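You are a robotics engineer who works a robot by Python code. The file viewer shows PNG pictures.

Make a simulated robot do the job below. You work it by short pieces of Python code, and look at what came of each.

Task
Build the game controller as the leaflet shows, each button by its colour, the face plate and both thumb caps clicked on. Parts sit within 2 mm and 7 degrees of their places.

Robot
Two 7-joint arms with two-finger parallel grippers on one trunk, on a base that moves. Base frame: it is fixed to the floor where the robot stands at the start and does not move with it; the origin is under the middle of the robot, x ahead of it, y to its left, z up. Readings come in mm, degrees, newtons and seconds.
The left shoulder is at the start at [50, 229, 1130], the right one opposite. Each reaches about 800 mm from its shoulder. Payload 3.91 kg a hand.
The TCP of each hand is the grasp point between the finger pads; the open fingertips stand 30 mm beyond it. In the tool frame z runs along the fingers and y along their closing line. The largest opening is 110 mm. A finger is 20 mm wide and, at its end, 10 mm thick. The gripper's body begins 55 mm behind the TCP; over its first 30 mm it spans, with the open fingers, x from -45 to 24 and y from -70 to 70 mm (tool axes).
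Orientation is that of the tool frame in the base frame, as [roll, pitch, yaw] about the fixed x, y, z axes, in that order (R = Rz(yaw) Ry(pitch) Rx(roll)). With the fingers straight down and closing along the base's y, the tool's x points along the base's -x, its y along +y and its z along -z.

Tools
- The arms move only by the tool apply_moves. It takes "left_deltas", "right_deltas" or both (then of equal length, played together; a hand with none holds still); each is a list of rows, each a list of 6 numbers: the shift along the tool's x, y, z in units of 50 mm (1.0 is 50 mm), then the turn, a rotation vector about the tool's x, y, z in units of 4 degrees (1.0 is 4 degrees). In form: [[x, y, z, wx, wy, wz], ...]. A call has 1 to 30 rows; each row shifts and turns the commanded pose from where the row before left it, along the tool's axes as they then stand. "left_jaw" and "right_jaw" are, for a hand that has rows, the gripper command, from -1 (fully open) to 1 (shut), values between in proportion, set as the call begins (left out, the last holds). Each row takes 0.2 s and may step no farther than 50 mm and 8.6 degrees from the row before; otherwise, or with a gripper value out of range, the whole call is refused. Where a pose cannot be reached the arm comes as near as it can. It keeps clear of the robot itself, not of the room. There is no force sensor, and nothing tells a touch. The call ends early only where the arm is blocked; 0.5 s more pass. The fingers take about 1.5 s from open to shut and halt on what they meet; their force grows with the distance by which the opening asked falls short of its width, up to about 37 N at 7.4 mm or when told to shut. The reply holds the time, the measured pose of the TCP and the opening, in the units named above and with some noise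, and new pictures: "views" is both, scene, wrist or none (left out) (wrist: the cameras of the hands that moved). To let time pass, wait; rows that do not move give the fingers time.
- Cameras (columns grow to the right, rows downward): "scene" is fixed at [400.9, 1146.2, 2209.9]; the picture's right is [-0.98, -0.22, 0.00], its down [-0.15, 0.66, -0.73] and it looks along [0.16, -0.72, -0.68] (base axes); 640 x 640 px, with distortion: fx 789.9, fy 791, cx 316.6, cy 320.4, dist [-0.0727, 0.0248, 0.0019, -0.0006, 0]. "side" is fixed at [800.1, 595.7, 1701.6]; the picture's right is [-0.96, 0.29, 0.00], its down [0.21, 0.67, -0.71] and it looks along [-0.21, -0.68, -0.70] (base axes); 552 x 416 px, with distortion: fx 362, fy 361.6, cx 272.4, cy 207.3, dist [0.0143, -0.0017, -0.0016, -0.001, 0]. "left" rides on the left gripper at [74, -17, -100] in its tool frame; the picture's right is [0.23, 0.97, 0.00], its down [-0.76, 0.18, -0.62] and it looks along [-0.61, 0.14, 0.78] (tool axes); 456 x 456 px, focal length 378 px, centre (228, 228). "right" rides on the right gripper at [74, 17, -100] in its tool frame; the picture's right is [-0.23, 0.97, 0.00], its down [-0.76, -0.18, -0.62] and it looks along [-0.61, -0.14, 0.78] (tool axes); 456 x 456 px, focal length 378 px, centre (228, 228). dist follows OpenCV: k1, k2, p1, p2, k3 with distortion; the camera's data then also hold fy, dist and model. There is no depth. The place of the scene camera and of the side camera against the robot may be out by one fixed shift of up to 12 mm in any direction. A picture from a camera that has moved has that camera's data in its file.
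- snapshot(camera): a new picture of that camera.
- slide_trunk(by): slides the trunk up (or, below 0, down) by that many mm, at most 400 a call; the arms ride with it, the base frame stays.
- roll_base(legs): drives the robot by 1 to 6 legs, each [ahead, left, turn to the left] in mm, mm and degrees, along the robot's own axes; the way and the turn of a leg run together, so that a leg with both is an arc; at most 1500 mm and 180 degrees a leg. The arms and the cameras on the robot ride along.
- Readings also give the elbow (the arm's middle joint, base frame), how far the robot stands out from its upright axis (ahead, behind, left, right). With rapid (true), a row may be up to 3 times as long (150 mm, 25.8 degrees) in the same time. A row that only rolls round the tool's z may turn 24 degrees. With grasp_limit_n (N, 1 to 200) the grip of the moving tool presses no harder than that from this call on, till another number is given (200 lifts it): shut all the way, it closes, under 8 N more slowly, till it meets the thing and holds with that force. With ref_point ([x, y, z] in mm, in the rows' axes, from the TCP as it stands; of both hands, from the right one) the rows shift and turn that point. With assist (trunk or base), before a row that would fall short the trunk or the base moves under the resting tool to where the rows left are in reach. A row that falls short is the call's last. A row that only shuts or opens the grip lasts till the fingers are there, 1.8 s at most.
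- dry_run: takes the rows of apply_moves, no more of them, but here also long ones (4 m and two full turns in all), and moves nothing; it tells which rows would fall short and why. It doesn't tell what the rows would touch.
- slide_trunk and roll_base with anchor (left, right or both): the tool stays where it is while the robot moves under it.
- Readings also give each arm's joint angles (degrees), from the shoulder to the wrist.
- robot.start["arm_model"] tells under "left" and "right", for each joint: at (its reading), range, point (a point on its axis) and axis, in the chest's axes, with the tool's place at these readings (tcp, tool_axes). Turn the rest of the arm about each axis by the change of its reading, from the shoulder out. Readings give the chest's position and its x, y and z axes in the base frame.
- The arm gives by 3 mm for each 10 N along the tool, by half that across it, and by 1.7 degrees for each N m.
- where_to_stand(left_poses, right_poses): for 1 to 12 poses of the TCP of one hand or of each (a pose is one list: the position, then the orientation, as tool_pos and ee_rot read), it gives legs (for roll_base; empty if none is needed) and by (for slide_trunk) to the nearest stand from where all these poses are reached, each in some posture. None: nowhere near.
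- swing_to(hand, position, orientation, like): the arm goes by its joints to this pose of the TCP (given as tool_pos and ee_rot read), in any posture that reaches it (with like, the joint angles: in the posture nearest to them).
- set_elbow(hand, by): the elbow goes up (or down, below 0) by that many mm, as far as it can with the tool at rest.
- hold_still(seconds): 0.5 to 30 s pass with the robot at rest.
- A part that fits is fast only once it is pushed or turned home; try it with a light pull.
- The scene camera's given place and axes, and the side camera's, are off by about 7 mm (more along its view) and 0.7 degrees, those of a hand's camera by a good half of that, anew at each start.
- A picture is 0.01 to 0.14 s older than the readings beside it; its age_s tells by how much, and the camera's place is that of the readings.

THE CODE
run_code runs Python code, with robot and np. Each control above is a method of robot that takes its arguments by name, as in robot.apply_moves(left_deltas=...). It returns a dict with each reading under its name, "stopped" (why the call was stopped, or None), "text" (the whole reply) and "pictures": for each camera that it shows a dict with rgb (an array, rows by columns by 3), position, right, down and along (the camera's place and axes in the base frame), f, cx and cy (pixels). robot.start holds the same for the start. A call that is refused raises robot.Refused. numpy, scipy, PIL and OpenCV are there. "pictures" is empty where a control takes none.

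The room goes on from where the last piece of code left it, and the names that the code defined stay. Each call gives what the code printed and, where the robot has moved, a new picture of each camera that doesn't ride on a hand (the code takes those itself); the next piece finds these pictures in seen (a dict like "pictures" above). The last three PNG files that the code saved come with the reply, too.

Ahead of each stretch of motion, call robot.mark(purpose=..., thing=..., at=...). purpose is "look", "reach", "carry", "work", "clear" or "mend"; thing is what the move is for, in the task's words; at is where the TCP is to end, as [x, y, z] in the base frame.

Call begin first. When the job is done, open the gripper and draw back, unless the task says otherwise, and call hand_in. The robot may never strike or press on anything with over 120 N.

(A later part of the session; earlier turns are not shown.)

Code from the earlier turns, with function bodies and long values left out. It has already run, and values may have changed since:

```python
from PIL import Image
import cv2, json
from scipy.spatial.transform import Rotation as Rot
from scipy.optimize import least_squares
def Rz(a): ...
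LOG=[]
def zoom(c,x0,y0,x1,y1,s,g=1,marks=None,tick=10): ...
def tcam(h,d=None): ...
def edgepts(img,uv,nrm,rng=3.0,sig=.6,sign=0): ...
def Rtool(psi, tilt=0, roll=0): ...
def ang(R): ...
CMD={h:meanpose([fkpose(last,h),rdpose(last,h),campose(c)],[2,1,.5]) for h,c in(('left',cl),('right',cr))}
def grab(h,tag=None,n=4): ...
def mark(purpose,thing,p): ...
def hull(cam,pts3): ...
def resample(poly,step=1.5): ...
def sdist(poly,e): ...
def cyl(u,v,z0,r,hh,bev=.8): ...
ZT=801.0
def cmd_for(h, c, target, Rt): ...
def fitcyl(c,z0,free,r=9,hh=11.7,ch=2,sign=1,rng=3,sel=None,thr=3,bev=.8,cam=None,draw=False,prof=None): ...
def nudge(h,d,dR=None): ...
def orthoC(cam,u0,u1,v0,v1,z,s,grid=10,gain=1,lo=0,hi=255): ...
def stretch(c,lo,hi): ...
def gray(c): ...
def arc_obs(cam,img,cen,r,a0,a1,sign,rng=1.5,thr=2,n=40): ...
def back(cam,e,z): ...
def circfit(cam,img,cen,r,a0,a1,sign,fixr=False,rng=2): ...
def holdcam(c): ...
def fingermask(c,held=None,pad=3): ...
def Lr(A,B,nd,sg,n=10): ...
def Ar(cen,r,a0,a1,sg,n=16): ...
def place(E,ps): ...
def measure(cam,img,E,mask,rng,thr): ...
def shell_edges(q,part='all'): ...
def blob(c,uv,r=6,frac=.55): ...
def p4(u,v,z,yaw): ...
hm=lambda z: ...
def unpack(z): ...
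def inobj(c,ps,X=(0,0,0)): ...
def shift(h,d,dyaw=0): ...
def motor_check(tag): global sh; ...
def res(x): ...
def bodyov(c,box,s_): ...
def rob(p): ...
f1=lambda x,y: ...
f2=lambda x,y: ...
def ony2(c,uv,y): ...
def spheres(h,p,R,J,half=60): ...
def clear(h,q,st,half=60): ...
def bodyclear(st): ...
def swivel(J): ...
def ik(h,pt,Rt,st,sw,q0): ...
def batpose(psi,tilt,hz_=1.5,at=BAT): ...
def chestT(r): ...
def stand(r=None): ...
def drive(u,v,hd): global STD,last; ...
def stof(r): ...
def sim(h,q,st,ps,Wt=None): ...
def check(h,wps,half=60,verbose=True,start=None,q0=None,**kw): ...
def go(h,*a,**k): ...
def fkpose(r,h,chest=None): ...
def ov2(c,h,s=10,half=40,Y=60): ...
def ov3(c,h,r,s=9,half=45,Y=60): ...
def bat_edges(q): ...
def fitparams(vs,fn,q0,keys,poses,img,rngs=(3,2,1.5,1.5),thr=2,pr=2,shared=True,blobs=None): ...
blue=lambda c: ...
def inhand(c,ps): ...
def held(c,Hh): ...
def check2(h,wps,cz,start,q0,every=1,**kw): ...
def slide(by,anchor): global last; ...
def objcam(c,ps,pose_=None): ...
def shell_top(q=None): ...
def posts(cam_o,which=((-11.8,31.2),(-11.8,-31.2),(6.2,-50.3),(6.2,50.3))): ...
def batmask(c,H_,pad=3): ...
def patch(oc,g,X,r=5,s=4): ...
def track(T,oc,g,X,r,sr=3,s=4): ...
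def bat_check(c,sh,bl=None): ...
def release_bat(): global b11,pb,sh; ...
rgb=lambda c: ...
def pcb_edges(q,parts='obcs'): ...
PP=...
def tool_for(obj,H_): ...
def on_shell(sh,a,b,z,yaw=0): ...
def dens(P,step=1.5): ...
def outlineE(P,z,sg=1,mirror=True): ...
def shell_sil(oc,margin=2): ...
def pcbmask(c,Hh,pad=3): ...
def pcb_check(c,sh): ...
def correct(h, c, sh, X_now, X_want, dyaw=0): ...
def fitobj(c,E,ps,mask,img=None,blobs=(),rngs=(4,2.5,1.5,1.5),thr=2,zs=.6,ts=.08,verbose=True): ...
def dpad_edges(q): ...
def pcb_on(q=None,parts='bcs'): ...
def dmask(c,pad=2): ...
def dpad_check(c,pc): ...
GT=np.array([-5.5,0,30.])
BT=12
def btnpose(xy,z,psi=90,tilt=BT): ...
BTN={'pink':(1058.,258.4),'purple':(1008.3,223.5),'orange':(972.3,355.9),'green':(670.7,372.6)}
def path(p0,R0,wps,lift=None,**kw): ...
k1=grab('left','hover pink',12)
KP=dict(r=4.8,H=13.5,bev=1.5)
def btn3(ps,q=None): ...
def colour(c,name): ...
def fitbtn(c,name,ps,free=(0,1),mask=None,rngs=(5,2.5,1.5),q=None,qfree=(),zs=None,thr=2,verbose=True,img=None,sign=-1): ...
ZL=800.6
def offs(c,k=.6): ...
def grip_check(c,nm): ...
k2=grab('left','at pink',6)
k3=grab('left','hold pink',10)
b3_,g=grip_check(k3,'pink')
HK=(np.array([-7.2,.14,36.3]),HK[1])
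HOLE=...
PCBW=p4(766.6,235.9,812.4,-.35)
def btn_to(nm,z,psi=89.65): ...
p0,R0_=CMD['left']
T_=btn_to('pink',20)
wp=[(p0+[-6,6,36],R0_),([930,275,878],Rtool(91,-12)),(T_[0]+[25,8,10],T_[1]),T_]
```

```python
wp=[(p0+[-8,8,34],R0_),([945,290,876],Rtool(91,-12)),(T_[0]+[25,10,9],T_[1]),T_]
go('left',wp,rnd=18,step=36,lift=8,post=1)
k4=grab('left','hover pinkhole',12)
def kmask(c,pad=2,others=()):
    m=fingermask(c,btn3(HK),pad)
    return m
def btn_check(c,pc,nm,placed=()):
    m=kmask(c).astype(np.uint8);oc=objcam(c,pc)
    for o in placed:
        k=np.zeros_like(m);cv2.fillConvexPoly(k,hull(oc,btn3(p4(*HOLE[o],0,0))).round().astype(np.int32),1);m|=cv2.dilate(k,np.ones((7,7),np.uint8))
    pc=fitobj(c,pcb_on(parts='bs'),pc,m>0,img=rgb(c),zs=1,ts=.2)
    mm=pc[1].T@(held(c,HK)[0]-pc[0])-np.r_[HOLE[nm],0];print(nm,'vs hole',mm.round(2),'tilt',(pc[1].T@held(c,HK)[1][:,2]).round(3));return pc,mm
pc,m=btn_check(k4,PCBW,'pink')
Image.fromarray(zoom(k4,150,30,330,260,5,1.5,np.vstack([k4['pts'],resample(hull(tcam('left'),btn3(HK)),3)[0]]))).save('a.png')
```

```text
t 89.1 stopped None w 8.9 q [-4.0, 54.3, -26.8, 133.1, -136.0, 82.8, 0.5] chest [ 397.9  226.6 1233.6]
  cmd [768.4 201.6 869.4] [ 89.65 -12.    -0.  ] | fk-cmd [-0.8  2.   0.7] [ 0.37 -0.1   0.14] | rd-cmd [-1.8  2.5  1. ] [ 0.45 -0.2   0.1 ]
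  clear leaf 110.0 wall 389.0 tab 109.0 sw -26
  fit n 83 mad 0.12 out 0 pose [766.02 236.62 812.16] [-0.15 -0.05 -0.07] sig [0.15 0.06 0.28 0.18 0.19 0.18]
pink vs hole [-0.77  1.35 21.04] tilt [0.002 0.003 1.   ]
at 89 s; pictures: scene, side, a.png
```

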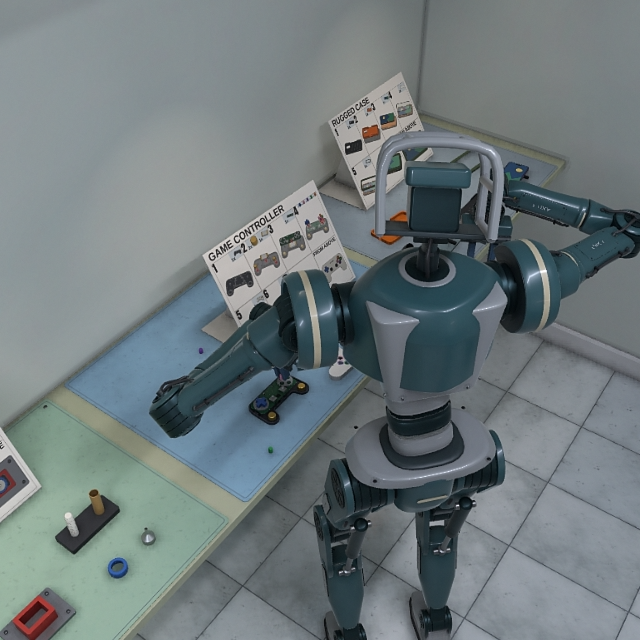

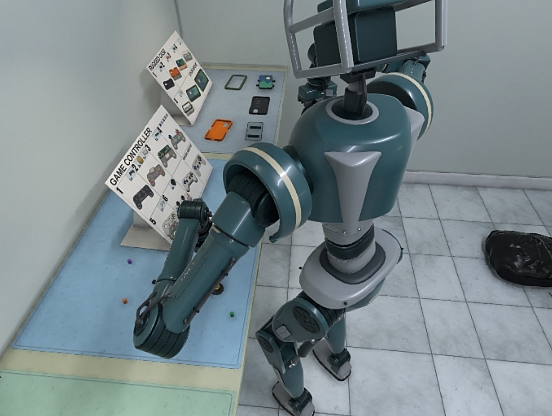

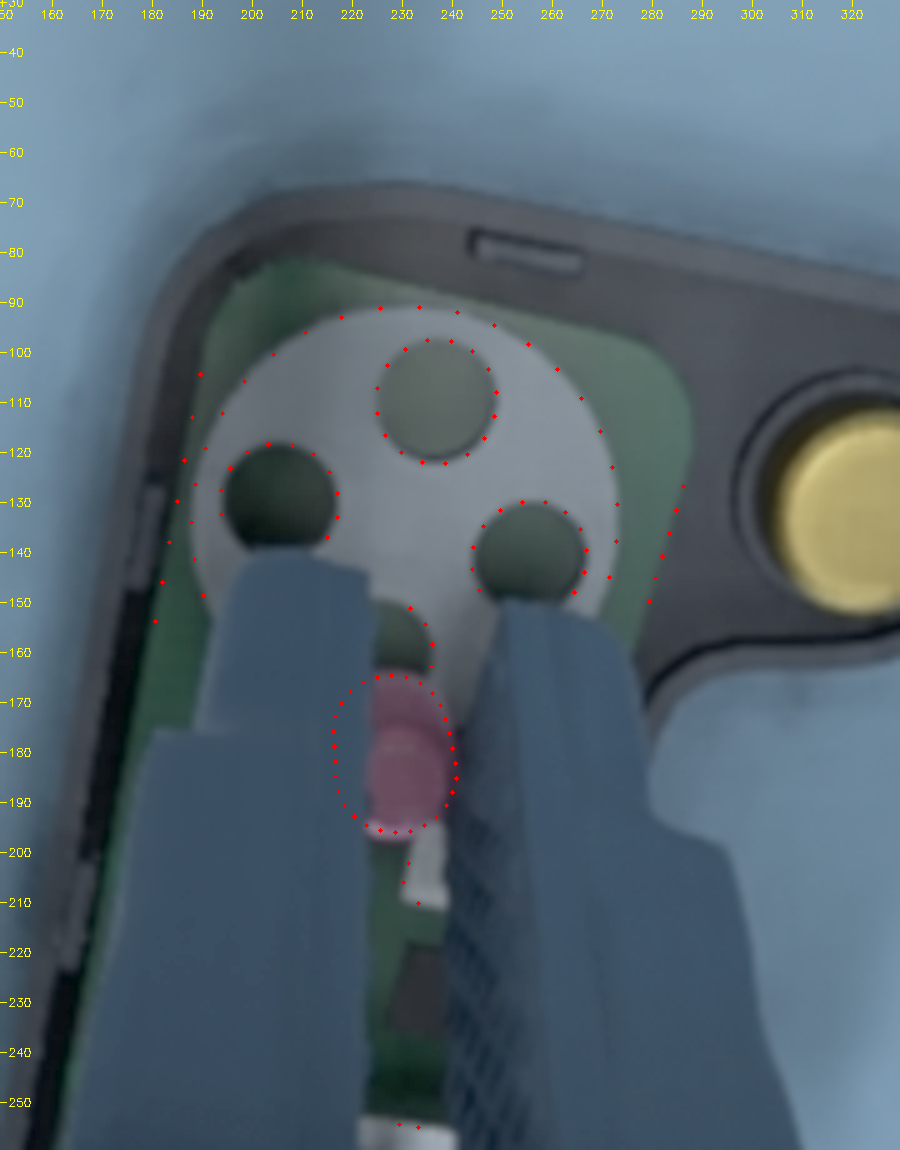

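```python
def refit_held(c,nm,verbose=True):
    global HK
    cam=tcam('left');img=c['rgb'].astype(np.float32);q=dict(KP);d=0.;ax=HK[1][:,2];xd=np.cross([0,1,0],ax);xd/=np.linalg.norm(xd);xd*=np.sign(xd[0])
    fm_=fingermask(c,None,1)
    for it in range(2):
        uv,n=resample(hull(cam,btn3((HK[0]+d*xd,HK[1]),q)),.7);ij=uv.round().astype(int);k=(np.abs(n[:,1])>.8)&(uv[:,0]>224.5)&(uv[:,0]<237)
        e,st=edgepts(img,uv[k],n[k],2.2);e2,st2=edgepts(colour(c,nm),uv[k],n[k],2.2,sign=-1);top=n[k][:,1]>0
        ee=np.where(top[:,None],e,e2);ok=np.where(top,st,st2)>2;ee=ee[ok]
        s=least_squares(lambda z:np.r_[sdist(hull(cam,btn3((HK[0]+z[0]*xd,HK[1]),{**q,'H':z[1]})),ee)/.4,(z[1]-KP['H'])/1.],[d,q['H']],loss='soft_l1');d,q['H']=s.x
    if verbose: print('  held refit dx',round(d,2),'H',round(q['H'],2),len(ee),round(np.std(s.fun)*.4,2))
    c['kp']=ee;return HK[0]+d*xd,q['H']
x_,H_=refit_held(k4,'pink');HK=(x_,HK[1]);KP['H']=H_
pc,m=btn_check(k4,pc,'pink')
def btn_move(c,pc,nm,m,z,k=1.,**kw):
    C=np.r_[HOLE[nm],0];return go('left',[correct('left',c,pc,m+C,C+[m[0]*(1-k),m[1]*(1-k),z])],post=1,**kw)
btn_move(k4,pc,'pink',m,7.0,.75,step=7)
k5=grab('left','near pinkhole',10);refit_held(k5,'pink');pc,m=btn_check(k5,pc,'pink')
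Image.fromarray(zoom(k5,195,135,275,215,11,1.5,k5['kp'])).save('a.png')
```

```text
held refit dx 0.22 H 14.01 33 0.55
  fit n 82 mad 0.12 out 0 pose [766.03 236.61 812.1 ] [-0.16 -0.1  -0.15] sig [0.15 0.06 0.27 0.18 0.19 0.18]
pink vs hole [-0.76  1.12 21.06] tilt [0.003 0.002 1.   ]
t 90.2 stopped None w 8.9 q [-4.2, 53.2, -28.1, 130.9, -137.4, 81.2, -0.6] chest [ 397.9  226.6 1233.6]
  cmd [769.  200.7 855.3] [ 89.65 -12.    -0.  ] | fk-cmd [-1.2  0.7  1.1] [ 0.25 -0.12  0.32] | rd-cmd [-2.   0.3  0.9] [ 0.25 -0.2   0.3 ]
  clear leaf 103.0 wall 388.0 tab 96.0 sw -27
  held refit dx -0.13 H 13.95 34 0.27
  fit n 62 mad 0.13 out 0 pose [765.8  236.22 811.8 ] [-0.21 -0.17 -0.17] sig [0.15 0.06 0.3  0.19 0.19 0.17]
pink vs hole [-0.29 -0.85  7.42] tilt [0.007 0.002 1.   ]
at 90 s; pictures: scene, side, a.png
```

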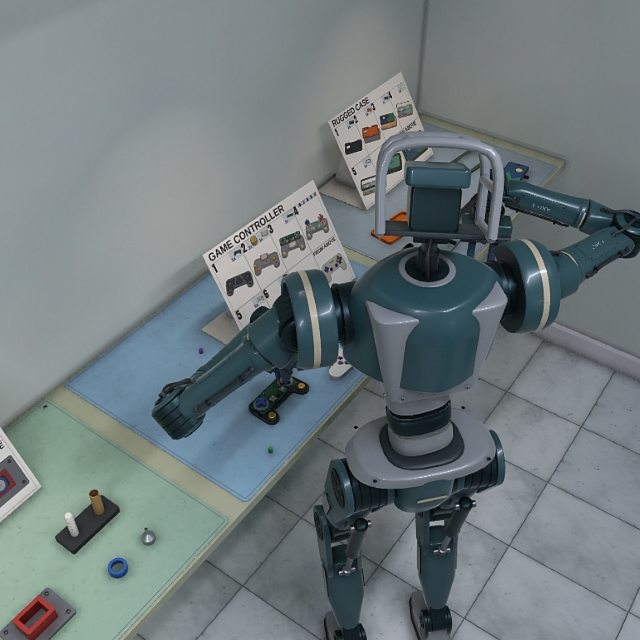

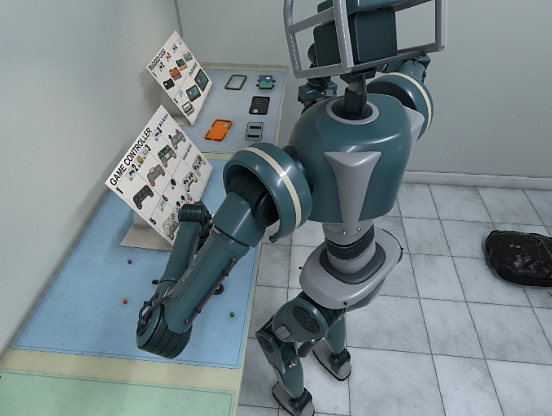

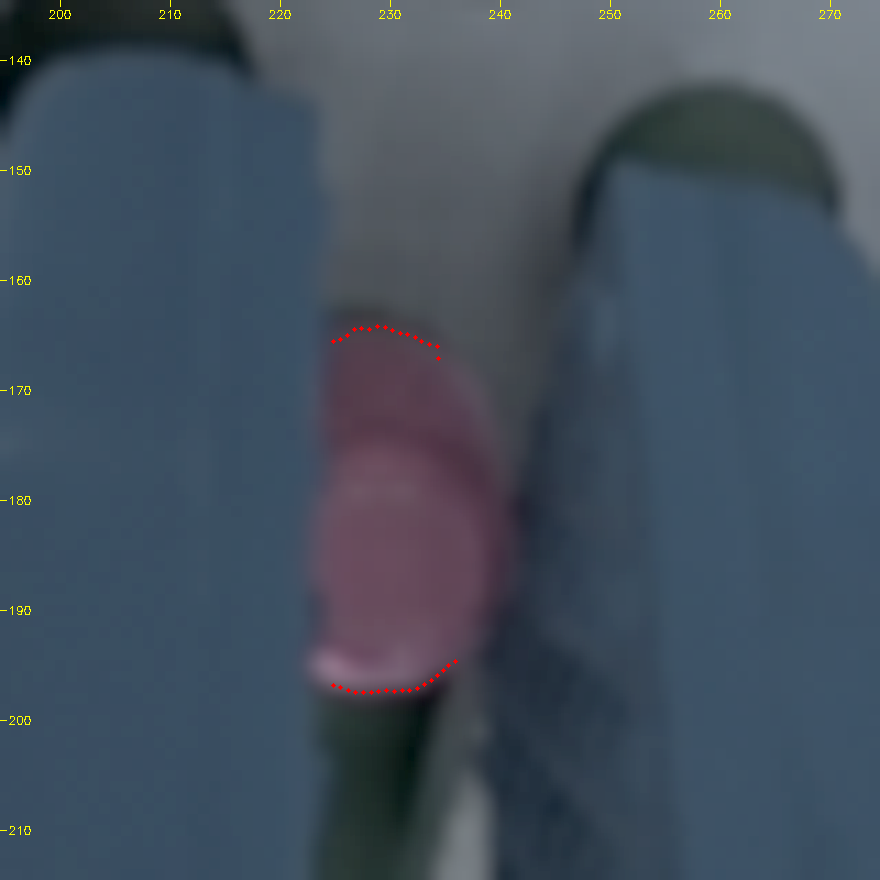

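```python
HK=(HK[0]+[-.08,0,0],HK[1]);KP['H']=13.6
def seat_btn(nm,c,pc,m,placed=()):
    for i in range(3):
        if np.linalg.norm(m[:2])<.36 and m[2]<7.6: break
        btn_move(c,pc,nm,m,max(5.8,m[2]-1.3) if m[2]<8 else 6.5,.9,step=7)
        c=grab('left','near hole '+nm,8);pc,m=btn_check(c,pc,nm,placed)
    if np.linalg.norm(m[:2])<.4:
        btn_move(c,pc,nm,m,.4,.6,step=2,ease=False)
        c=grab('left','in hole '+nm,8);pc,m=btn_check(c,pc,nm,placed);refit_held(c,nm)
    return c,pc,m
pc,m=btn_check(k5,pc,'pink')
k6,pc,m=seat_btn('pink',k5,pc,m)
Image.fromarray(zoom(k6,195,135,275,215,11,1.5,k6.get('kp'))).save('a.png')
```

```text
fit n 62 mad 0.12 out 0 pose [765.81 236.22 811.73] [-0.22 -0.22 -0.2 ] sig [0.15 0.06 0.29 0.19 0.19 0.17]
pink vs hole [-0.28 -0.78  7.45] tilt [0.008 0.001 1.   ]
t 90.7 stopped None w 8.9 q [-4.3, 53.3, -28.0, 130.8, -137.4, 80.9, -0.7] chest [ 397.9  226.8 1233.6]
  cmd [769.3 201.4 854. ] [ 89.65 -12.    -0.  ] | fk-cmd [-0.5  0.1  2.1] [ 0.26 -0.26  0.25] | rd-cmd [0.3 0.5 2.8] [ 0.25 -0.2   0.2 ]
  clear leaf 102.0 wall 387.0 tab 95.0 sw -27
  fit n 60 mad 0.12 out 0 pose [766.19 236.09 812.29] [-0.38 -0.23 -0.27] sig [0.21 0.06 0.25 0.18 0.19 0.24]
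pink vs hole [ 0.78 -0.36  6.66] tilt [0.007 0.002 1.   ]
t 91.3 stopped None w 8.9 q [-4.3, 53.1, -28.2, 130.6, -137.7, 80.8, -0.7] chest [ 397.8  226.7 1233.6]
  cmd [768.6 201.7 853.2] [ 89.65 -12.    -0.  ] | fk-cmd [-0.1 -0.7  1.4] [ 0.3  -0.25  0.21] | rd-cmd [-1.2  0.2  3.6] [ 0.25 -0.2   0.2 ]
  clear leaf 102.0 wall 388.0 tab 94.0 sw -27
  fit n 60 mad 0.12 out 0 pose [765.84 235.93 812.71] [-0.31 -0.26 -0.28] sig [0.19 0.06 0.32 0.2  0.19 0.22]
pink vs hole [ 0.3  -0.47  5.08] tilt [0.007 0.001 1.   ]
t 91.8 stopped None w 8.9 q [-4.3, 53.1, -28.2, 130.6, -137.7, 80.9, -0.7] chest [ 397.8  226.7 1233.6]
  cmd [768.3 202.2 853.9] [ 89.65 -12.    -0.  ] | fk-cmd [ 0.1 -0.8  0.6] [ 0.3  -0.15  0.21] | rd-cmd [-1.  -0.3  3. ] [ 0.25 -0.2   0.2 ]
  clear leaf 102.0 wall 388.0 tab 94.0 sw -27
  fit n 58 mad 0.12 out 1 pose [766.   236.4  812.85] [-0.23 -0.28 -0.28] sig [0.18 0.07 0.33 0.2  0.19 0.21]
pink vs hole [ 0.06 -0.79  4.95] tilt [0.007 0.    1.   ]
at 92 s; pictures: scene, side, a.png
```

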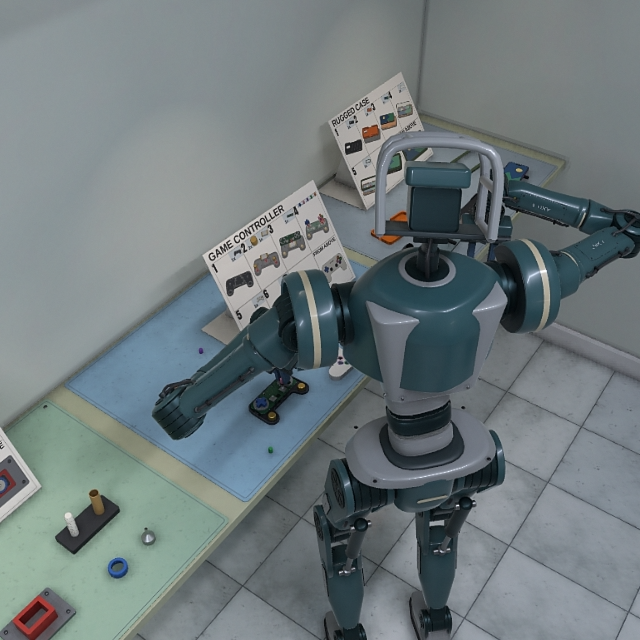

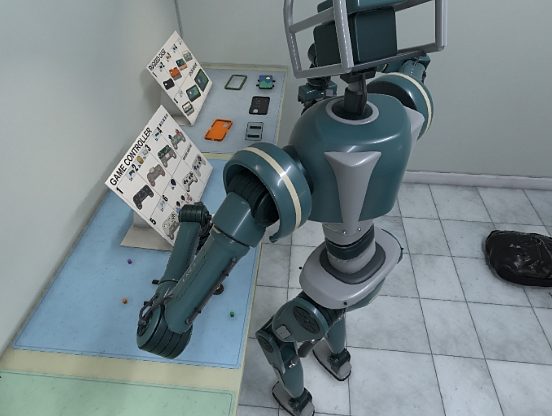

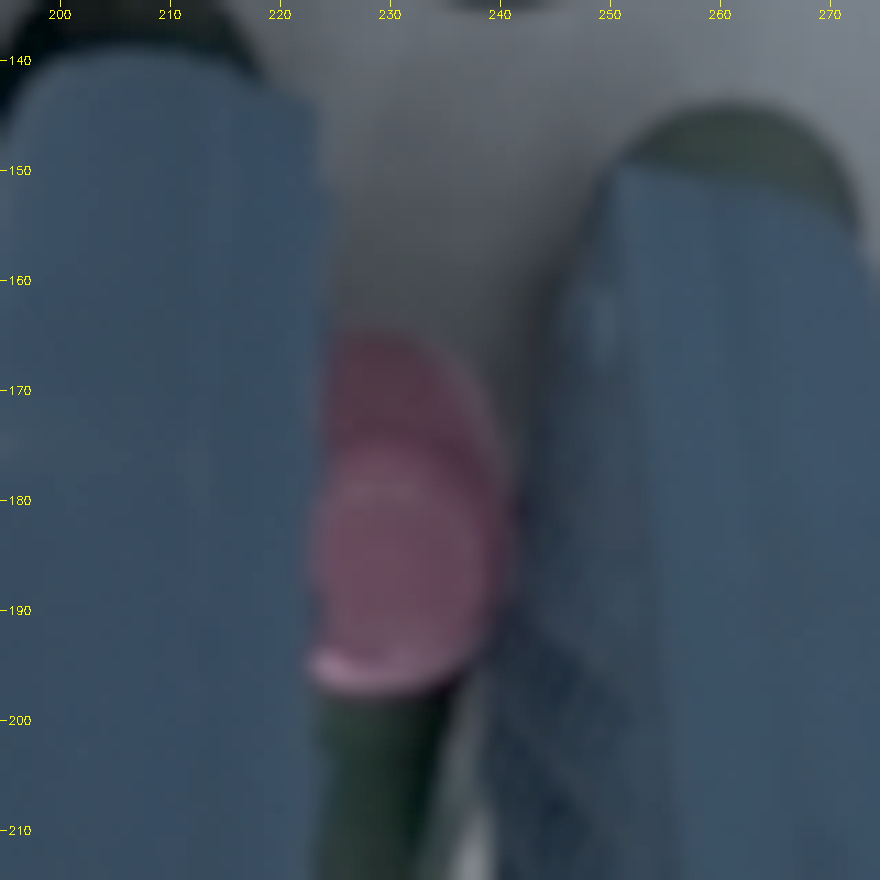

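```python
go('left',[shift('left',[0,.55,0])],post=2)
k6=grab('left','near hole pink',8);pc,m=btn_check(k6,pc,'pink')
if np.linalg.norm(m[:2])<.4:
    btn_move(k6,pc,'pink',m,.4,.5,step=2,ease=False)
    k6=grab('left','in hole pink',8);pc,m=btn_check(k6,pc,'pink');refit_held(k6,'pink')
Image.fromarray(zoom(k6,195,135,275,215,11,1.5,k6.get('kp'))).save('a.png')
```

```text
t 92.5 stopped None w 8.9 q [-4.5, 53.2, -28.2, 130.8, -137.8, 80.7, -0.6] chest [ 397.9  226.6 1233.6]
  cmd [768.3 202.7 853.9] [ 89.65 -12.    -0.  ] | fk-cmd [-0.9 -1.1  0.8] [ 0.26 -0.29  0.21] | rd-cmd [-0.5 -0.3  0.7] [ 0.25 -0.2   0.2 ]
  clear leaf 103.0 wall 389.0 tab 94.0 sw -27
  fit n 62 mad 0.12 out 0 pose [765.95 236.13 812.36] [-0.19 -0.33 -0.26] sig [0.15 0.06 0.33 0.2  0.19 0.16]
pink vs hole [-0.47 -0.11  5.2 ] tilt [0.008 0.002 1.   ]
at 93 s; pictures: scene, side, a.png
```

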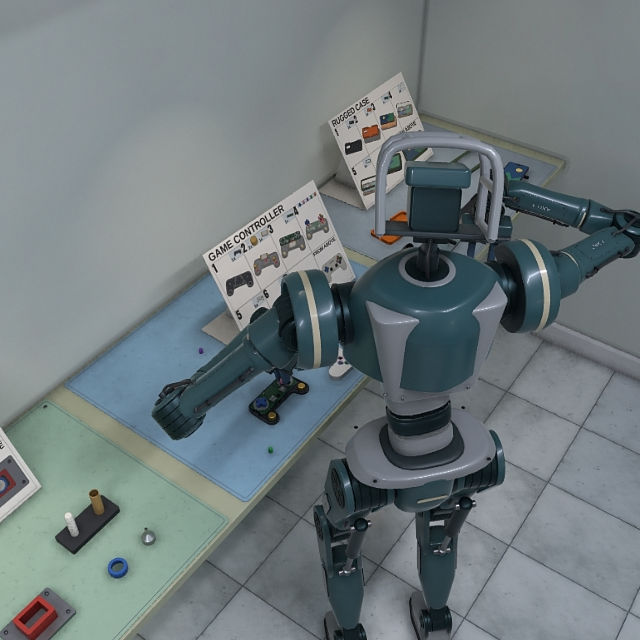

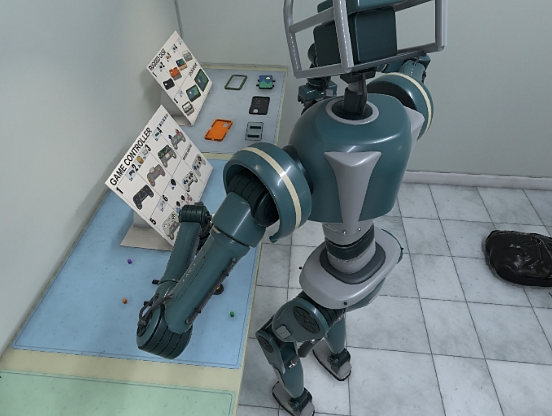

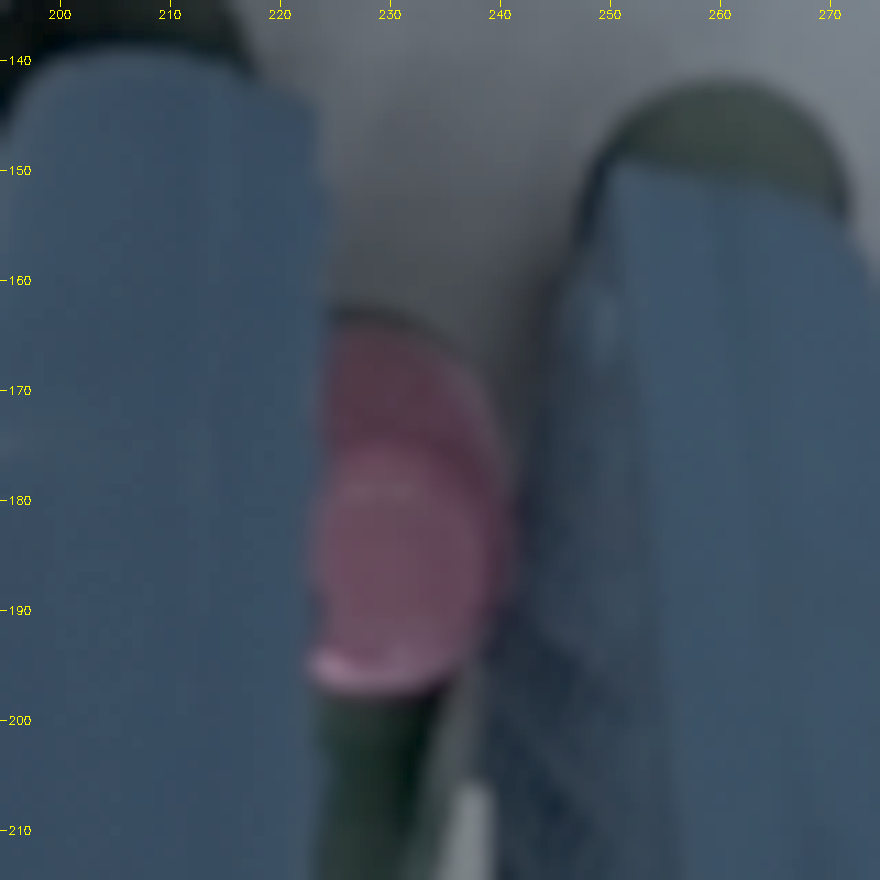

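```python
go('left',[shift('left',[.3,.1,-1.6]),shift('left',[.3,.1,-4.8])],step=1.7,post=1,ease=False,rnd=0)
k6=grab('left','in hole pink',8);pc,m=btn_check(k6,pc,'pink');refit_held(k6,'pink')
Image.fromarray(zoom(k6,195,135,275,215,11,1.5,k6.get('kp'))).save('a.png')
```

```text
t 93.5 stopped None w 8.9 q [-4.6, 53.0, -28.5, 129.8, -138.0, 80.1, -1.1] chest [ 398.1  226.7 1233.5]
  cmd [768.6 202.8 849.1] [ 89.65 -12.    -0.  ] | fk-cmd [ 0.2 -0.6  0.1] [ 0.31 -0.08  0.33] | rd-cmd [ 0.8 -0.2  1. ] [ 0.35 -0.2   0.3 ]
  clear leaf 99.0 wall 387.0 tab 88.0 sw -27
  fit n 55 mad 0.12 out 1 pose [765.92 236.06 811.95] [ 1.18 -0.32 -0.24] sig [0.23 0.06 0.33 0.2  0.19 0.25]
pink vs hole [0.11 0.39 0.38] tilt [0.01 0.   1.  ]
  held refit dx -0.43 H 13.12 31 0.23
at 94 s; pictures: scene, side, a.png
```

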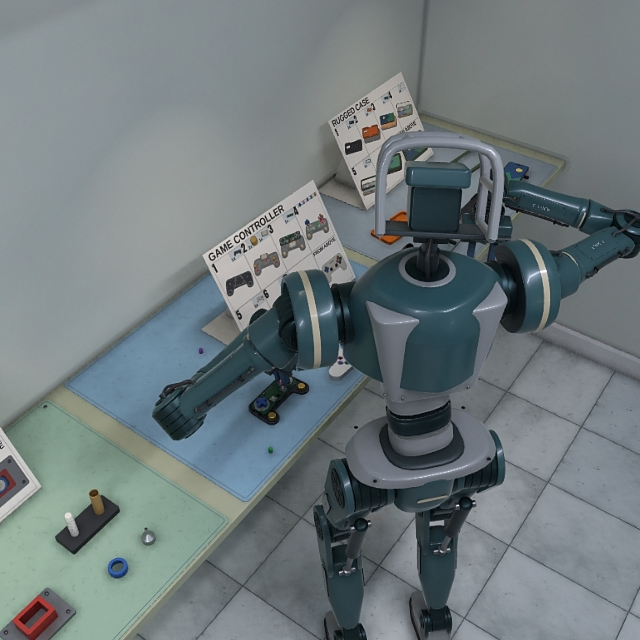

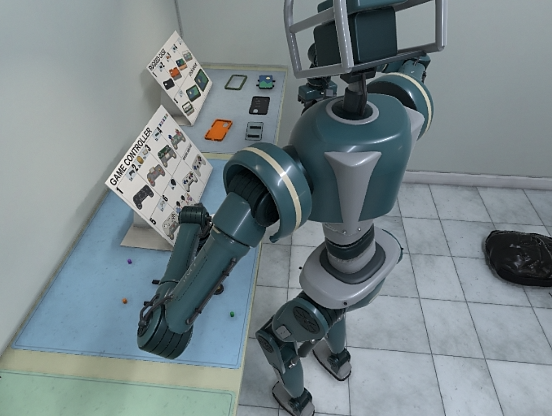

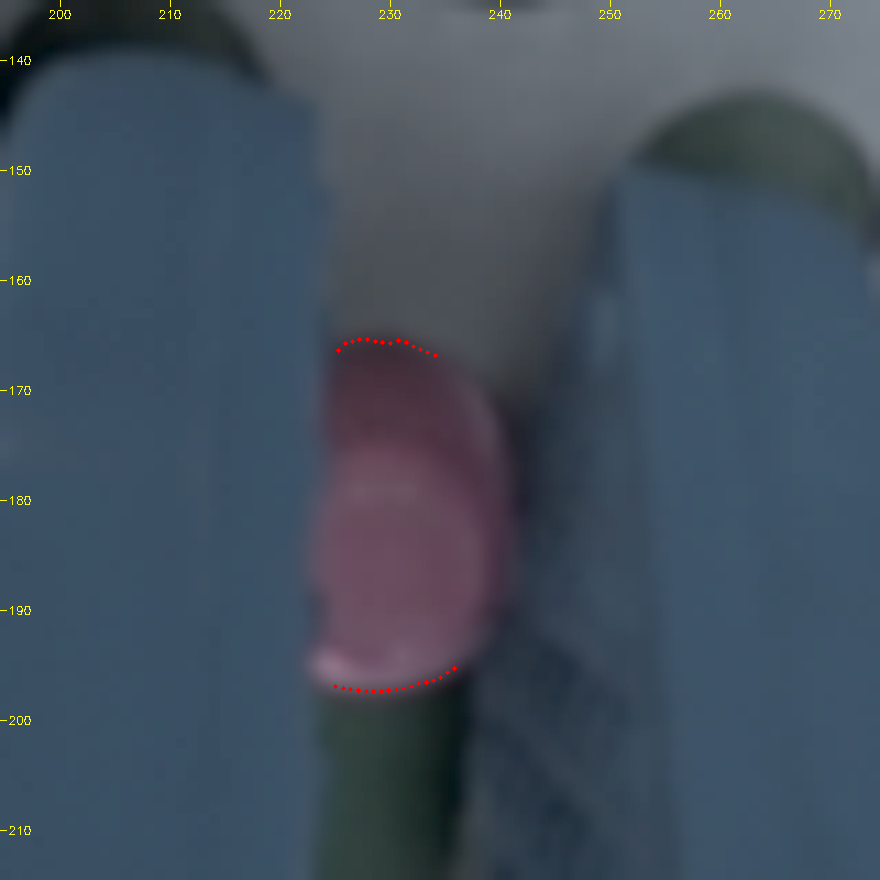

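```python
mark('clear','pink button',CMD['left'][0]+[0,0,25])
go('left',[],w=21,post=1)
k7=grab('left','pink released',8);pc,m=btn_check(k7,pc,'pink',('pink',))
def placed_check(c,pc,nm):
    b_,_=fitbtn(c,nm,on_shell(pc,*HOLE[nm],0),rngs=(2.5,1.5),mask=fingermask(c,None,1));print(nm,'in pcb',(pc[1].T@(b_[0]-pc[0])-np.r_[HOLE[nm],0]).round(2))
Image.fromarray(zoom(k7,150,60,330,260,5,1.5)).save('a.png')
PCBW=(pc[0],Rz(Rot.from_matrix(pc[1]).as_euler('ZYX',degrees=True)[0]))
p0,R0_=CMD['left'];T_=btnpose(BTN['purple'],ZT+24,92)
mark('reach','purple button',btnpose(BTN['purple'],ZT+7,92)[0])
wp=[(p0+[5,2,24],R0_),([935,290,872],Rtool(91,-12)),([1008,275,864],Rtool(92,-12)),(T_[0]+[0,3,0],T_[1])]
e_,q_=check('left',wp,rnd=18,lift=11)
```

```text
t 94.1 stopped None w 20.6 q [-4.4, 52.8, -28.8, 129.9, -138.7, 80.5, -0.8] chest [ 397.8  226.7 1233.6]
  cmd [768.6 202.8 849.1] [ 89.65 -12.    -0.  ] | fk-cmd [ 0.5 -0.9  0.1] [ 0.3   0.13 -0.14] | rd-cmd [ 0.7 -0.3  0.9] [ 0.25  0.1  -0.2 ]
  clear leaf 99.0 wall 388.0 tab 89.0 sw -27
  fit n 66 mad 0.12 out 0 pose [766.11 236.08 812.38] [ 0.98 -0.33 -0.21] sig [0.12 0.07 0.26 0.19 0.19 0.13]
pink vs hole [ 0.59  0.31 -0.03] tilt [ 0.002 -0.003  1.   ]
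[769. 203. 860.] [ 90. -12.  -0.] [  -4.   54.  -28.  131. -137.   82.   -1.] sw -27 leaf 104.0 87 wall 387.0 tab 99.0
[783. 210. 872.] [ 90. -12.  -0.] [  -4.   57.  -25.  132. -133.   81.   -2.] sw -23 leaf 100.0 83 wall 373.0 tab 111.0
[819. 229. 873.] [ 90. -12.  -0.] [  -6.   62.  -20.  128. -127.   76.   -7.] sw -16 leaf 84.0 70 wall 337.0 tab 112.0
[855. 248. 873.] [ 90. -12.   0.] [  -9.   66.  -16.  123. -121.   72.  -12.] sw -10 leaf 79.0 76 wall 301.0 tab 112.0
[890. 266. 872.] [ 91. -12.  -0.] [ -10.   70.  -12.  117. -115.   69.  -19.] sw -6 leaf 58.0 96 wall 266.0 tab 112.0
[926. 285. 872.] [ 91. -12.   0.] [ -10.   71.  -10.  110. -110.   67.  -26.] sw -4 leaf 51.0 111 wall 230.0 tab 111.0
[966. 284. 869.] [ 91. -12.   0.] [  -1.   67.  -14.  101. -109.   71.  -33.] sw -9 leaf 42.0 116 wall 190.0 tab 108.0
[1003.  272.  864.] [ 92. -12.   0.] [  10.   61.  -18.   91. -111.   75.  -38.] sw -17 leaf 43.0 121 wall 153.0 tab 103.0
[1008.  241.  858.] [ 92. -12.  -0.] [  17.   56.  -22.   88. -115.   78.  -37.] sw -22 leaf 29.0 103 wall 148.0 tab 97.0
[1009.  227.  855.] [ 92. -12.  -0.] [  19.   54.  -23.   87. -117.   78.  -36.] sw -24 leaf 26.0 95 wall 147.0 tab 95.0
at 94 s; pictures: scene, side, a.png
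```

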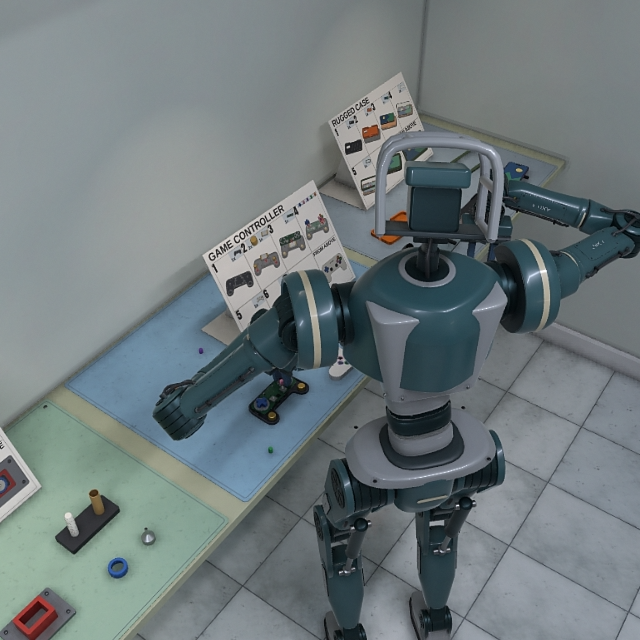

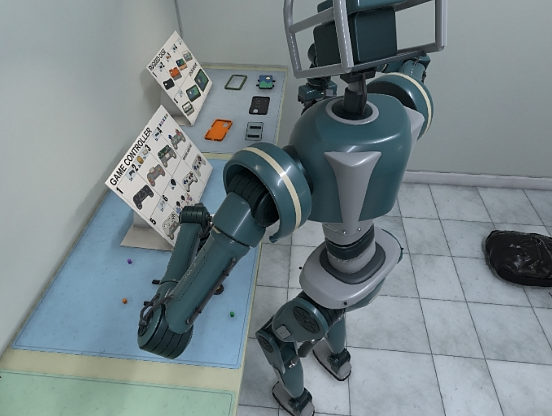

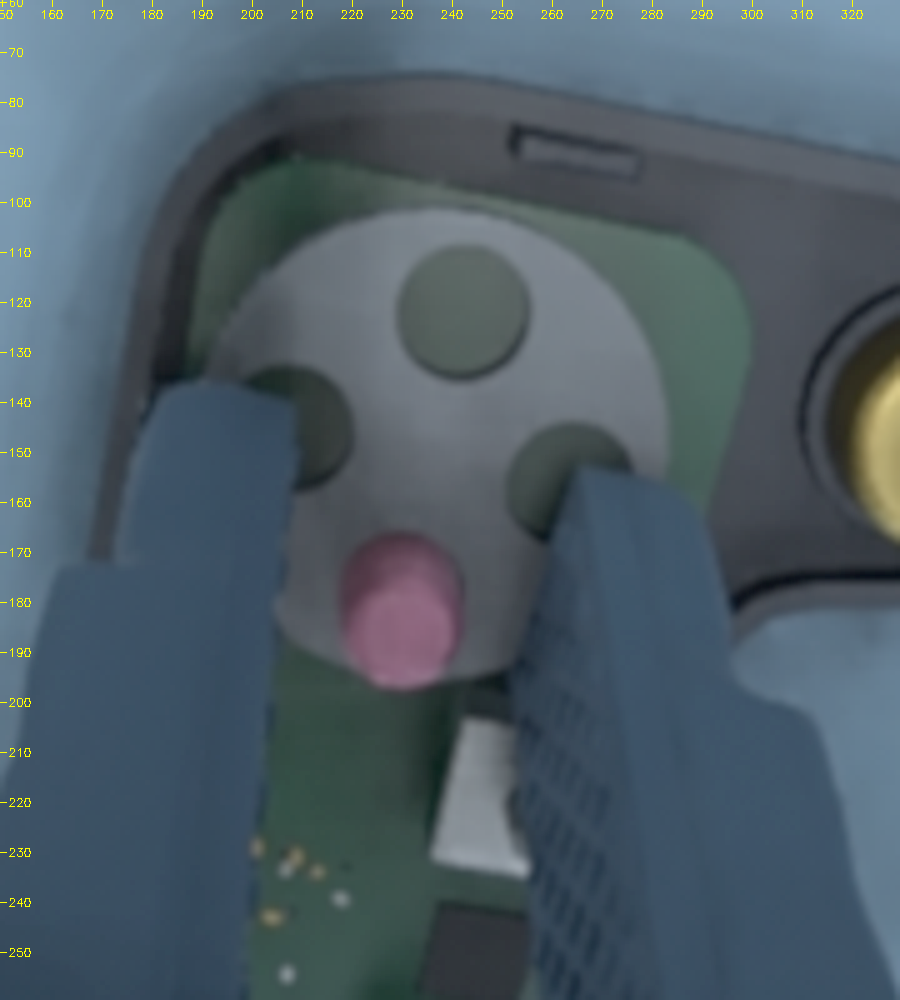

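```python
def shell_vs_pcb(c,pc,sh0=None,extra=None):
    sh0=sh0 or (pc[0]-pc[1]@[4.5,0,11.3],Rz(Rot.from_matrix(pc[1]).as_euler('ZYX',degrees=True)[0]))
    m=fingermask(c,extra,3).astype(np.uint8);oc=objcam(c,pc)
    def add(P3):
        k=np.zeros_like(m);cv2.fillConvexPoly(k,hull(oc,P3).round().astype(np.int32),1);m[:]|=cv2.dilate(k,np.ones((5,5),np.uint8))
    add(np.array([[a,b,0] for a in(-22.4,22.4) for b in(-62,62)]+[[a,b,0] for a in(-16,16) for b in(-66,66)]))
    for s in(-1,1): add(cyl(-39.5,s*57.3,-9,9,12.3))
    s_=fitobj(c,shell_sil(objcam(c,sh0)),sh0,m>0,zs=.5,ts=.1,thr=4)
    yw=Rot.from_matrix(s_[1].T@pc[1]).as_euler('ZYX',degrees=True)[0]
    print('pcb in shell',(s_[1].T@(pc[0]-s_[0])).round(2),'yaw',round(yw,2),'cluster',(s_[1].T@(pc[0]+pc[1]@[PP['ag'],-PP['bg'],0]-s_[0])).round(2));return s_
sh=shell_vs_pcb(k7,pc)
T_=btnpose(BTN['purple'],ZT+22,104)
wp=[(p0+[5,2,24],R0_),([935,292,872],Rtool(97,-12)),([1006,278,862],Rtool(103,-12)),(T_[0]+[0,3,0],T_[1])]
e_,q_=check('left',wp,rnd=18,lift=11)
```

```text
fit n 103 mad 0.09 out 0 pose [761.9  236.52 801.02] [-0.61  0.    0.  ] sig [0.07 0.03 0.16 0.1  0.1  0.08]
pcb in shell [ 4.22 -0.4  11.36] yaw 1.58 cluster [  7.4  -46.66  11.54]
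[769. 203. 860.] [ 90. -12.  -0.] [  -4.   54.  -28.  131. -137.   82.   -1.] sw -27 leaf 104.0 87 wall 387.0 tab 99.0
[781. 209. 872.] [ 90. -12.  -0.] [  -4.   56.  -25.  132. -134.   81.   -1.] sw -24 leaf 101.0 84 wall 375.0 tab 111.0
[813. 226. 873.] [ 91. -12.   0.] [  -6.   61.  -20.  129. -128.   77.   -4.] sw -17 leaf 87.0 72 wall 343.0 tab 112.0
[844. 243. 873.] [ 93. -12.   0.] [  -9.   65.  -16.  125. -123.   73.   -8.] sw -12 leaf 83.0 74 wall 312.0 tab 112.0
[876. 260. 872.] [ 94. -12.   0.] [ -11.   68.  -12.  120. -118.   70.  -12.] sw -7 leaf 63.0 90 wall 280.0 tab 112.0
[908. 277. 872.] [ 96. -12.   0.] [ -12.   70.  -10.  114. -114.   67.  -17.] sw -5 leaf 52.0 103 wall 249.0 tab 111.0
[941. 289. 871.] [ 98. -12.   0.] [ -10.   70.   -9.  108. -110.   67.  -22.] sw -5 leaf 51.0 114 wall 215.0 tab 110.0
[976. 284. 866.] [100. -12.  -0.] [   0.   66.  -13.  100. -112.   71.  -24.] sw -11 leaf 49.0 116 wall 181.0 tab 105.0
[1005.  268.  860.] [103. -12.   0.] [  10.   60.  -17.   92. -115.   75.  -26.] sw -18 leaf 53.0 117 wall 152.0 tab 100.0
[1008.  240.  856.] [104. -12.   0.] [  15.   56.  -21.   90. -118.   77.  -24.] sw -23 leaf 40.0 100 wall 149.0 tab 95.0
[1009.  227.  853.] [104. -12.  -0.] [  17.   54.  -22.   88. -120.   77.  -23.] sw -25 leaf 38.0 94 wall 149.0 tab 93.0
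at 94 s; pictures: none, as the robot has not moved
```

```python
go('left',wp,rnd=18,lift=11,post=1)
def pick_btn(nm,psi,tilt=BT):
    global HK
    c=grab('left','hover '+nm,8);b_,_=fitbtn(c,nm,p4(*BTN[nm],ZL,0),q={**KP,'H':12.4});BTN[nm]=tuple(b_[0][:2])
    T_=btnpose(BTN[nm],ZL+6.6,psi,tilt)
    go('left',[(T_[0]+offs(c,.45),T_[1])],step=8,post=1)
    for i in range(2):
        c=grab('left','at '+nm,8);b_,_=fitbtn(c,nm,p4(*BTN[nm],ZL,0),q={**KP,'H':12.4});g=inobj(c,b_,GT);gt=Rz(-psi)@g;print('grip point vs button (along, across, up)',gt.round(2))
        if (abs(gt[1])<.75 and -1.0<gt[0]<.6 and 5.7<gt[2]<7.6) or i==1: break
        go('left',[shift('left',[-g[0],-g[1],6.6-g[2]])],post=1)
    go('left',[],w=0,lim=10,post=1)
    c3=grab('left','hold '+nm,8);HK=inhand(c,b_);HK=(HK[0]*[1,0,1]+[0,.14,0],HK[1]);print('HK',HK[0].round(2));refit_held(c3,nm)
    Image.fromarray(np.hstack([zoom(c,195,140,275,220,8,1.4,c['pts']),zoom(c3,195,140,275,220,8,1.4,resample(hull(tcam('left'),btn3(HK)),3)[0])])).save('a.png')
    return c3
k8=pick_btn('purple',104)
```

```text
t 96.8 stopped None w 20.6 q [18.0, 53.9, -23.0, 88.2, -119.2, 77.3, -22.9] chest [ 397.8  226.7 1233.8]
  cmd [1008.5  227.2  853.5] [104. -12.  -0.] | fk-cmd [-0.4 -1.2 -0.9] [0.01 0.21 0.31] | rd-cmd [-1.6 -1.1 -0.6] [0.  0.2 0.2]
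  clear leaf 38.0 wall 149.0 tab 92.0 sw -24
  btn purple 82 rms 0.37 [1007.47  223.82  800.6 ] [0. 0. 0.] {}
t 98.3 stopped None w 20.6 q [17.7, 52.8, -23.8, 86.7, -120.2, 75.6, -23.5] chest [ 397.9  226.6 1233.8]
  cmd [1007.6  225.2  838.1] [104. -12.  -0.] | fk-cmd [-0.2 -0.7  0.9] [-0.08  0.11  0.15] | rd-cmd [-0.2 -1.4  0.7] [-0.1  0.1  0.2]
  clear leaf 41.0 wall 150.0 tab 78.0 sw -24
  btn purple 73 rms 0.42 [1007.85  224.06  800.6 ] [0. 0. 0.] {}
grip point vs button (along, across, up) [-0.42  0.62  7.61]
t 98.8 stopped None w 20.6 q [17.5, 52.9, -23.8, 86.7, -120.1, 75.4, -23.6] chest [ 397.8  226.7 1233.8]
  cmd [1008.1  225.7  837. ] [104. -12.  -0.] | fk-cmd [-1.1 -0.3  0.9] [-0.11  0.1   0.18] | rd-cmd [-0.9  0.4  0.8] [-0.1  0.2  0.2]
  clear leaf 42.0 wall 151.0 tab 77.0 sw -24
  btn purple 74 rms 0.49 [1007.86  224.34  800.6 ] [0. 0. 0.] {}
grip point vs button (along, across, up) [0.73 0.69 6.6 ]
t 100.0 stopped None w 9.2 q [17.5, 52.9, -23.8, 86.7, -120.1, 75.3, -23.5] chest [ 397.8  226.7 1233.8]
  cmd [1008.1  225.7  837. ] [104. -12.  -0.] | fk-cmd [-0.9 -0.6  1. ] [-0.01  0.01  0.16] | rd-cmd [-0.8  0.5  0.8] [0.  0.2 0.2]
  clear leaf 42.0 wall 151.0 tab 77.0 sw -24
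HK [-6.15  0.14 36.6 ]
  held refit dx 0.23 H 11.53 14 0.32
at 100 s; pictures: scene, side, a.png
```

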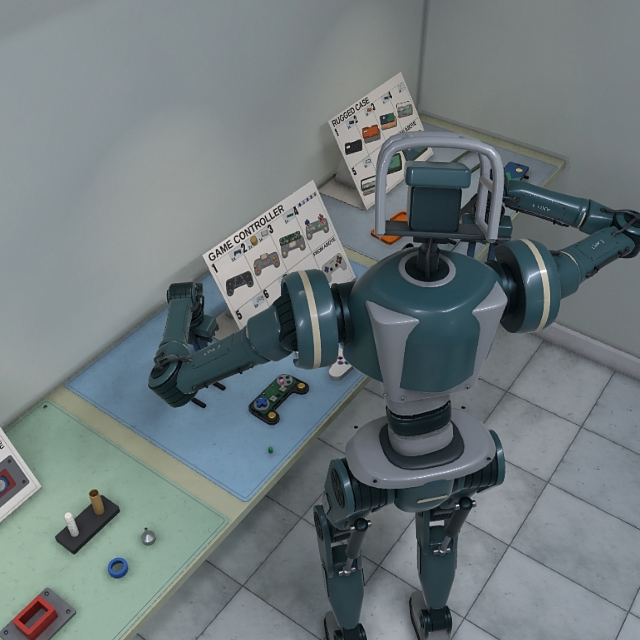

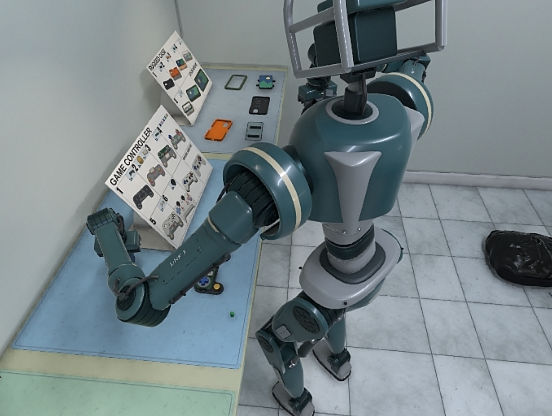

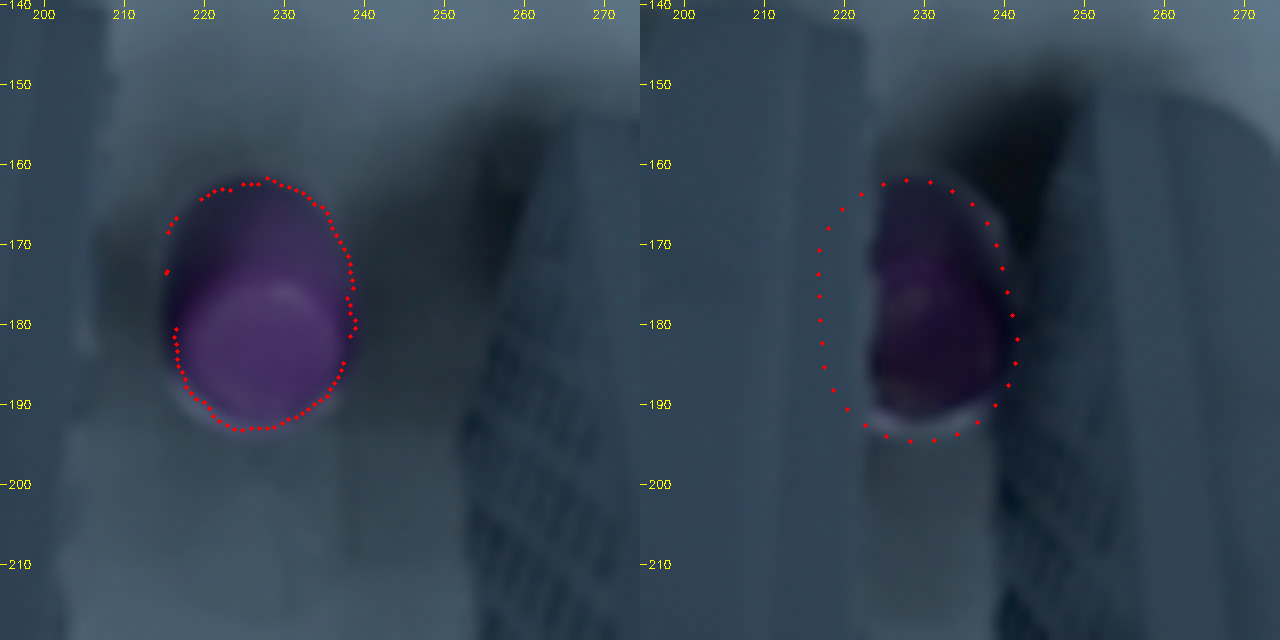

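```python
import inspect
print(GT,BT)
for c in LOG[-14:]: print(c['tag'],c['est'][0].round(1),ang(c['est'][1]).round(1),c['w'])
```

```text
[-5.5  0.  30. ] 12
at pink [1056.4  259.4  838.1] [ 92.  -11.9   0. ] 22.1
hold pink [1055.5  259.3  837.5] [ 92.  -11.9   0.1] 8.9
hover pinkhole [767.3 203.8 870.3] [ 90.  -12.1   0.1] 8.9
near pinkhole [767.6 201.4 856.3] [ 89.9 -12.2   0.3] 8.9
near hole pink [768.9 201.7 856.1] [ 89.9 -12.2   0.2] 8.9
near hole pink [768.1 201.5 855. ] [ 89.9 -12.2   0.2] 8.9
near hole pink [768.1 201.6 855. ] [ 89.9 -12.2   0.2] 8.9
near hole pink [767.5 202.  854.7] [ 89.9 -12.3   0.2] 8.9
in hole pink [769.  202.4 849.5] [ 90.  -12.1   0.3] 8.9
pink released [769.2 202.2 849.5] [ 89.9 -11.9  -0.2] 20.6
hover purple [1007.8  226.1  852.7] [104.  -11.8   0.2] 20.6
at purple [1007.2  224.3  838.7] [103.9 -11.9   0.2] 20.6
at purple [1006.9  225.7  837.7] [103.9 -11.9   0.2] 20.6
hold purple [1007.1  225.5  837.7] [104.  -11.9   0.2] 9.2
at 100 s; pictures: none, as the robot has not moved
```

```python
HK=(HK[0]+[.15,0,0],HK[1])
T1=btn_to('purple',20,80);print(T1[0])
wps=[(np.array([1000,268,866.]),Rtool(100,-12)),(np.array([935,278,880.]),Rtool(94,-12)),(np.array([800,215,882.]),Rtool(82,-12)),T1]
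_=check('left',wps,lift=[8])
```

```text
[757.7119357  191.28254521 869.42805545]
[1008.  226.  845.] [104. -12.  -0.] [  18.   53.  -24.   87. -120.   76.  -23.] sw -24 leaf 41.0 97 wall 149.0 tab 84.0
[1004.  245.  855.] [102. -12.   0.] [  14.   57.  -21.   90. -117.   75.  -25.] sw -21 leaf 39.0 102 wall 153.0 tab 94.0
[981. 271. 870.] [ 98. -12.   0.] [   5.   64.  -17.   98. -112.   73.  -26.] sw -13 leaf 36.0 106 wall 175.0 tab 109.0
[942. 275. 878.] [ 95. -12.  -0.] [  -3.   70.  -14.  107. -110.   70.  -23.] sw -7 leaf 37.0 101 wall 214.0 tab 117.0
[905. 264. 880.] [ 91. -12.   0.] [  -6.   70.  -14.  115. -113.   69.  -19.] sw -6 leaf 49.0 94 wall 251.0 tab 120.0
[869. 247. 881.] [ 88. -12.   0.] [  -5.   68.  -17.  121. -117.   71.  -16.] sw -8 leaf 72.0 73 wall 286.0 tab 120.0
[832. 230. 882.] [ 85. -12.   0.] [  -3.   65.  -21.  126. -121.   75.  -13.] sw -13 leaf 77.0 66 wall 321.0 tab 121.0
[797. 213. 880.] [ 82. -12.  -0.] [  -1.   60.  -25.  130. -127.   79.  -10.] sw -19 leaf 92.0 76 wall 355.0 tab 119.0
[769. 198. 873.] [ 81. -12.   0.] [   1.   56.  -30.  132. -132.   82.   -8.] sw -25 leaf 107.0 90 wall 382.0 tab 112.0
[758. 191. 869.] [ 80. -12.   0.] [   1.   53.  -32.  132. -135.   84.   -7.] sw -27 leaf 114.0 98 wall 393.0 tab 109.0
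at 100 s; pictures: none, as the robot has not moved
```

```python
mark('carry','purple button',btn_to('purple',.5,80)[0])
go('left',wps,lift=[8],post=1)
c=grab('left','hover purplehole',8)
pc,m=btn_check(c,PCBW,'purple',['pink']);refit_held(c,'purple')
Image.fromarray(np.hstack([zoom(c,130,60,340,270,4,1.3),zoom(c,130,60,340,270,4,1.3,c['pts'])])).save('a.png')
```

```text
t 102.6 stopped None w 9.2 q [1.3, 53.0, -31.7, 132.6, -134.3, 84.5, -7.0] chest [ 398.   227.7 1232.7]
  cmd [757.7 191.3 869.4] [ 80. -12.   0.] | fk-cmd [-1.5 -1.6  2.4] [-0.03 -0.07  0.15] | rd-cmd [-1.6 -3.   3. ] [-0.   0.   0.1]
  clear leaf 116.0 wall 395.0 tab 111.0 sw -28
  fit n 56 mad 0.22 out 2 pose [765.66 236.07 811.72] [ 0.71 -0.13 -0.09] sig [0.2  0.11 0.34 0.19 0.19 0.23]
purple vs hole [-0.78 -1.93 23.1 ] tilt [0.002 0.001 1.   ]
  held refit dx 0.29 H 14.43 35 0.23
at 103 s; pictures: scene, side, a.png
```

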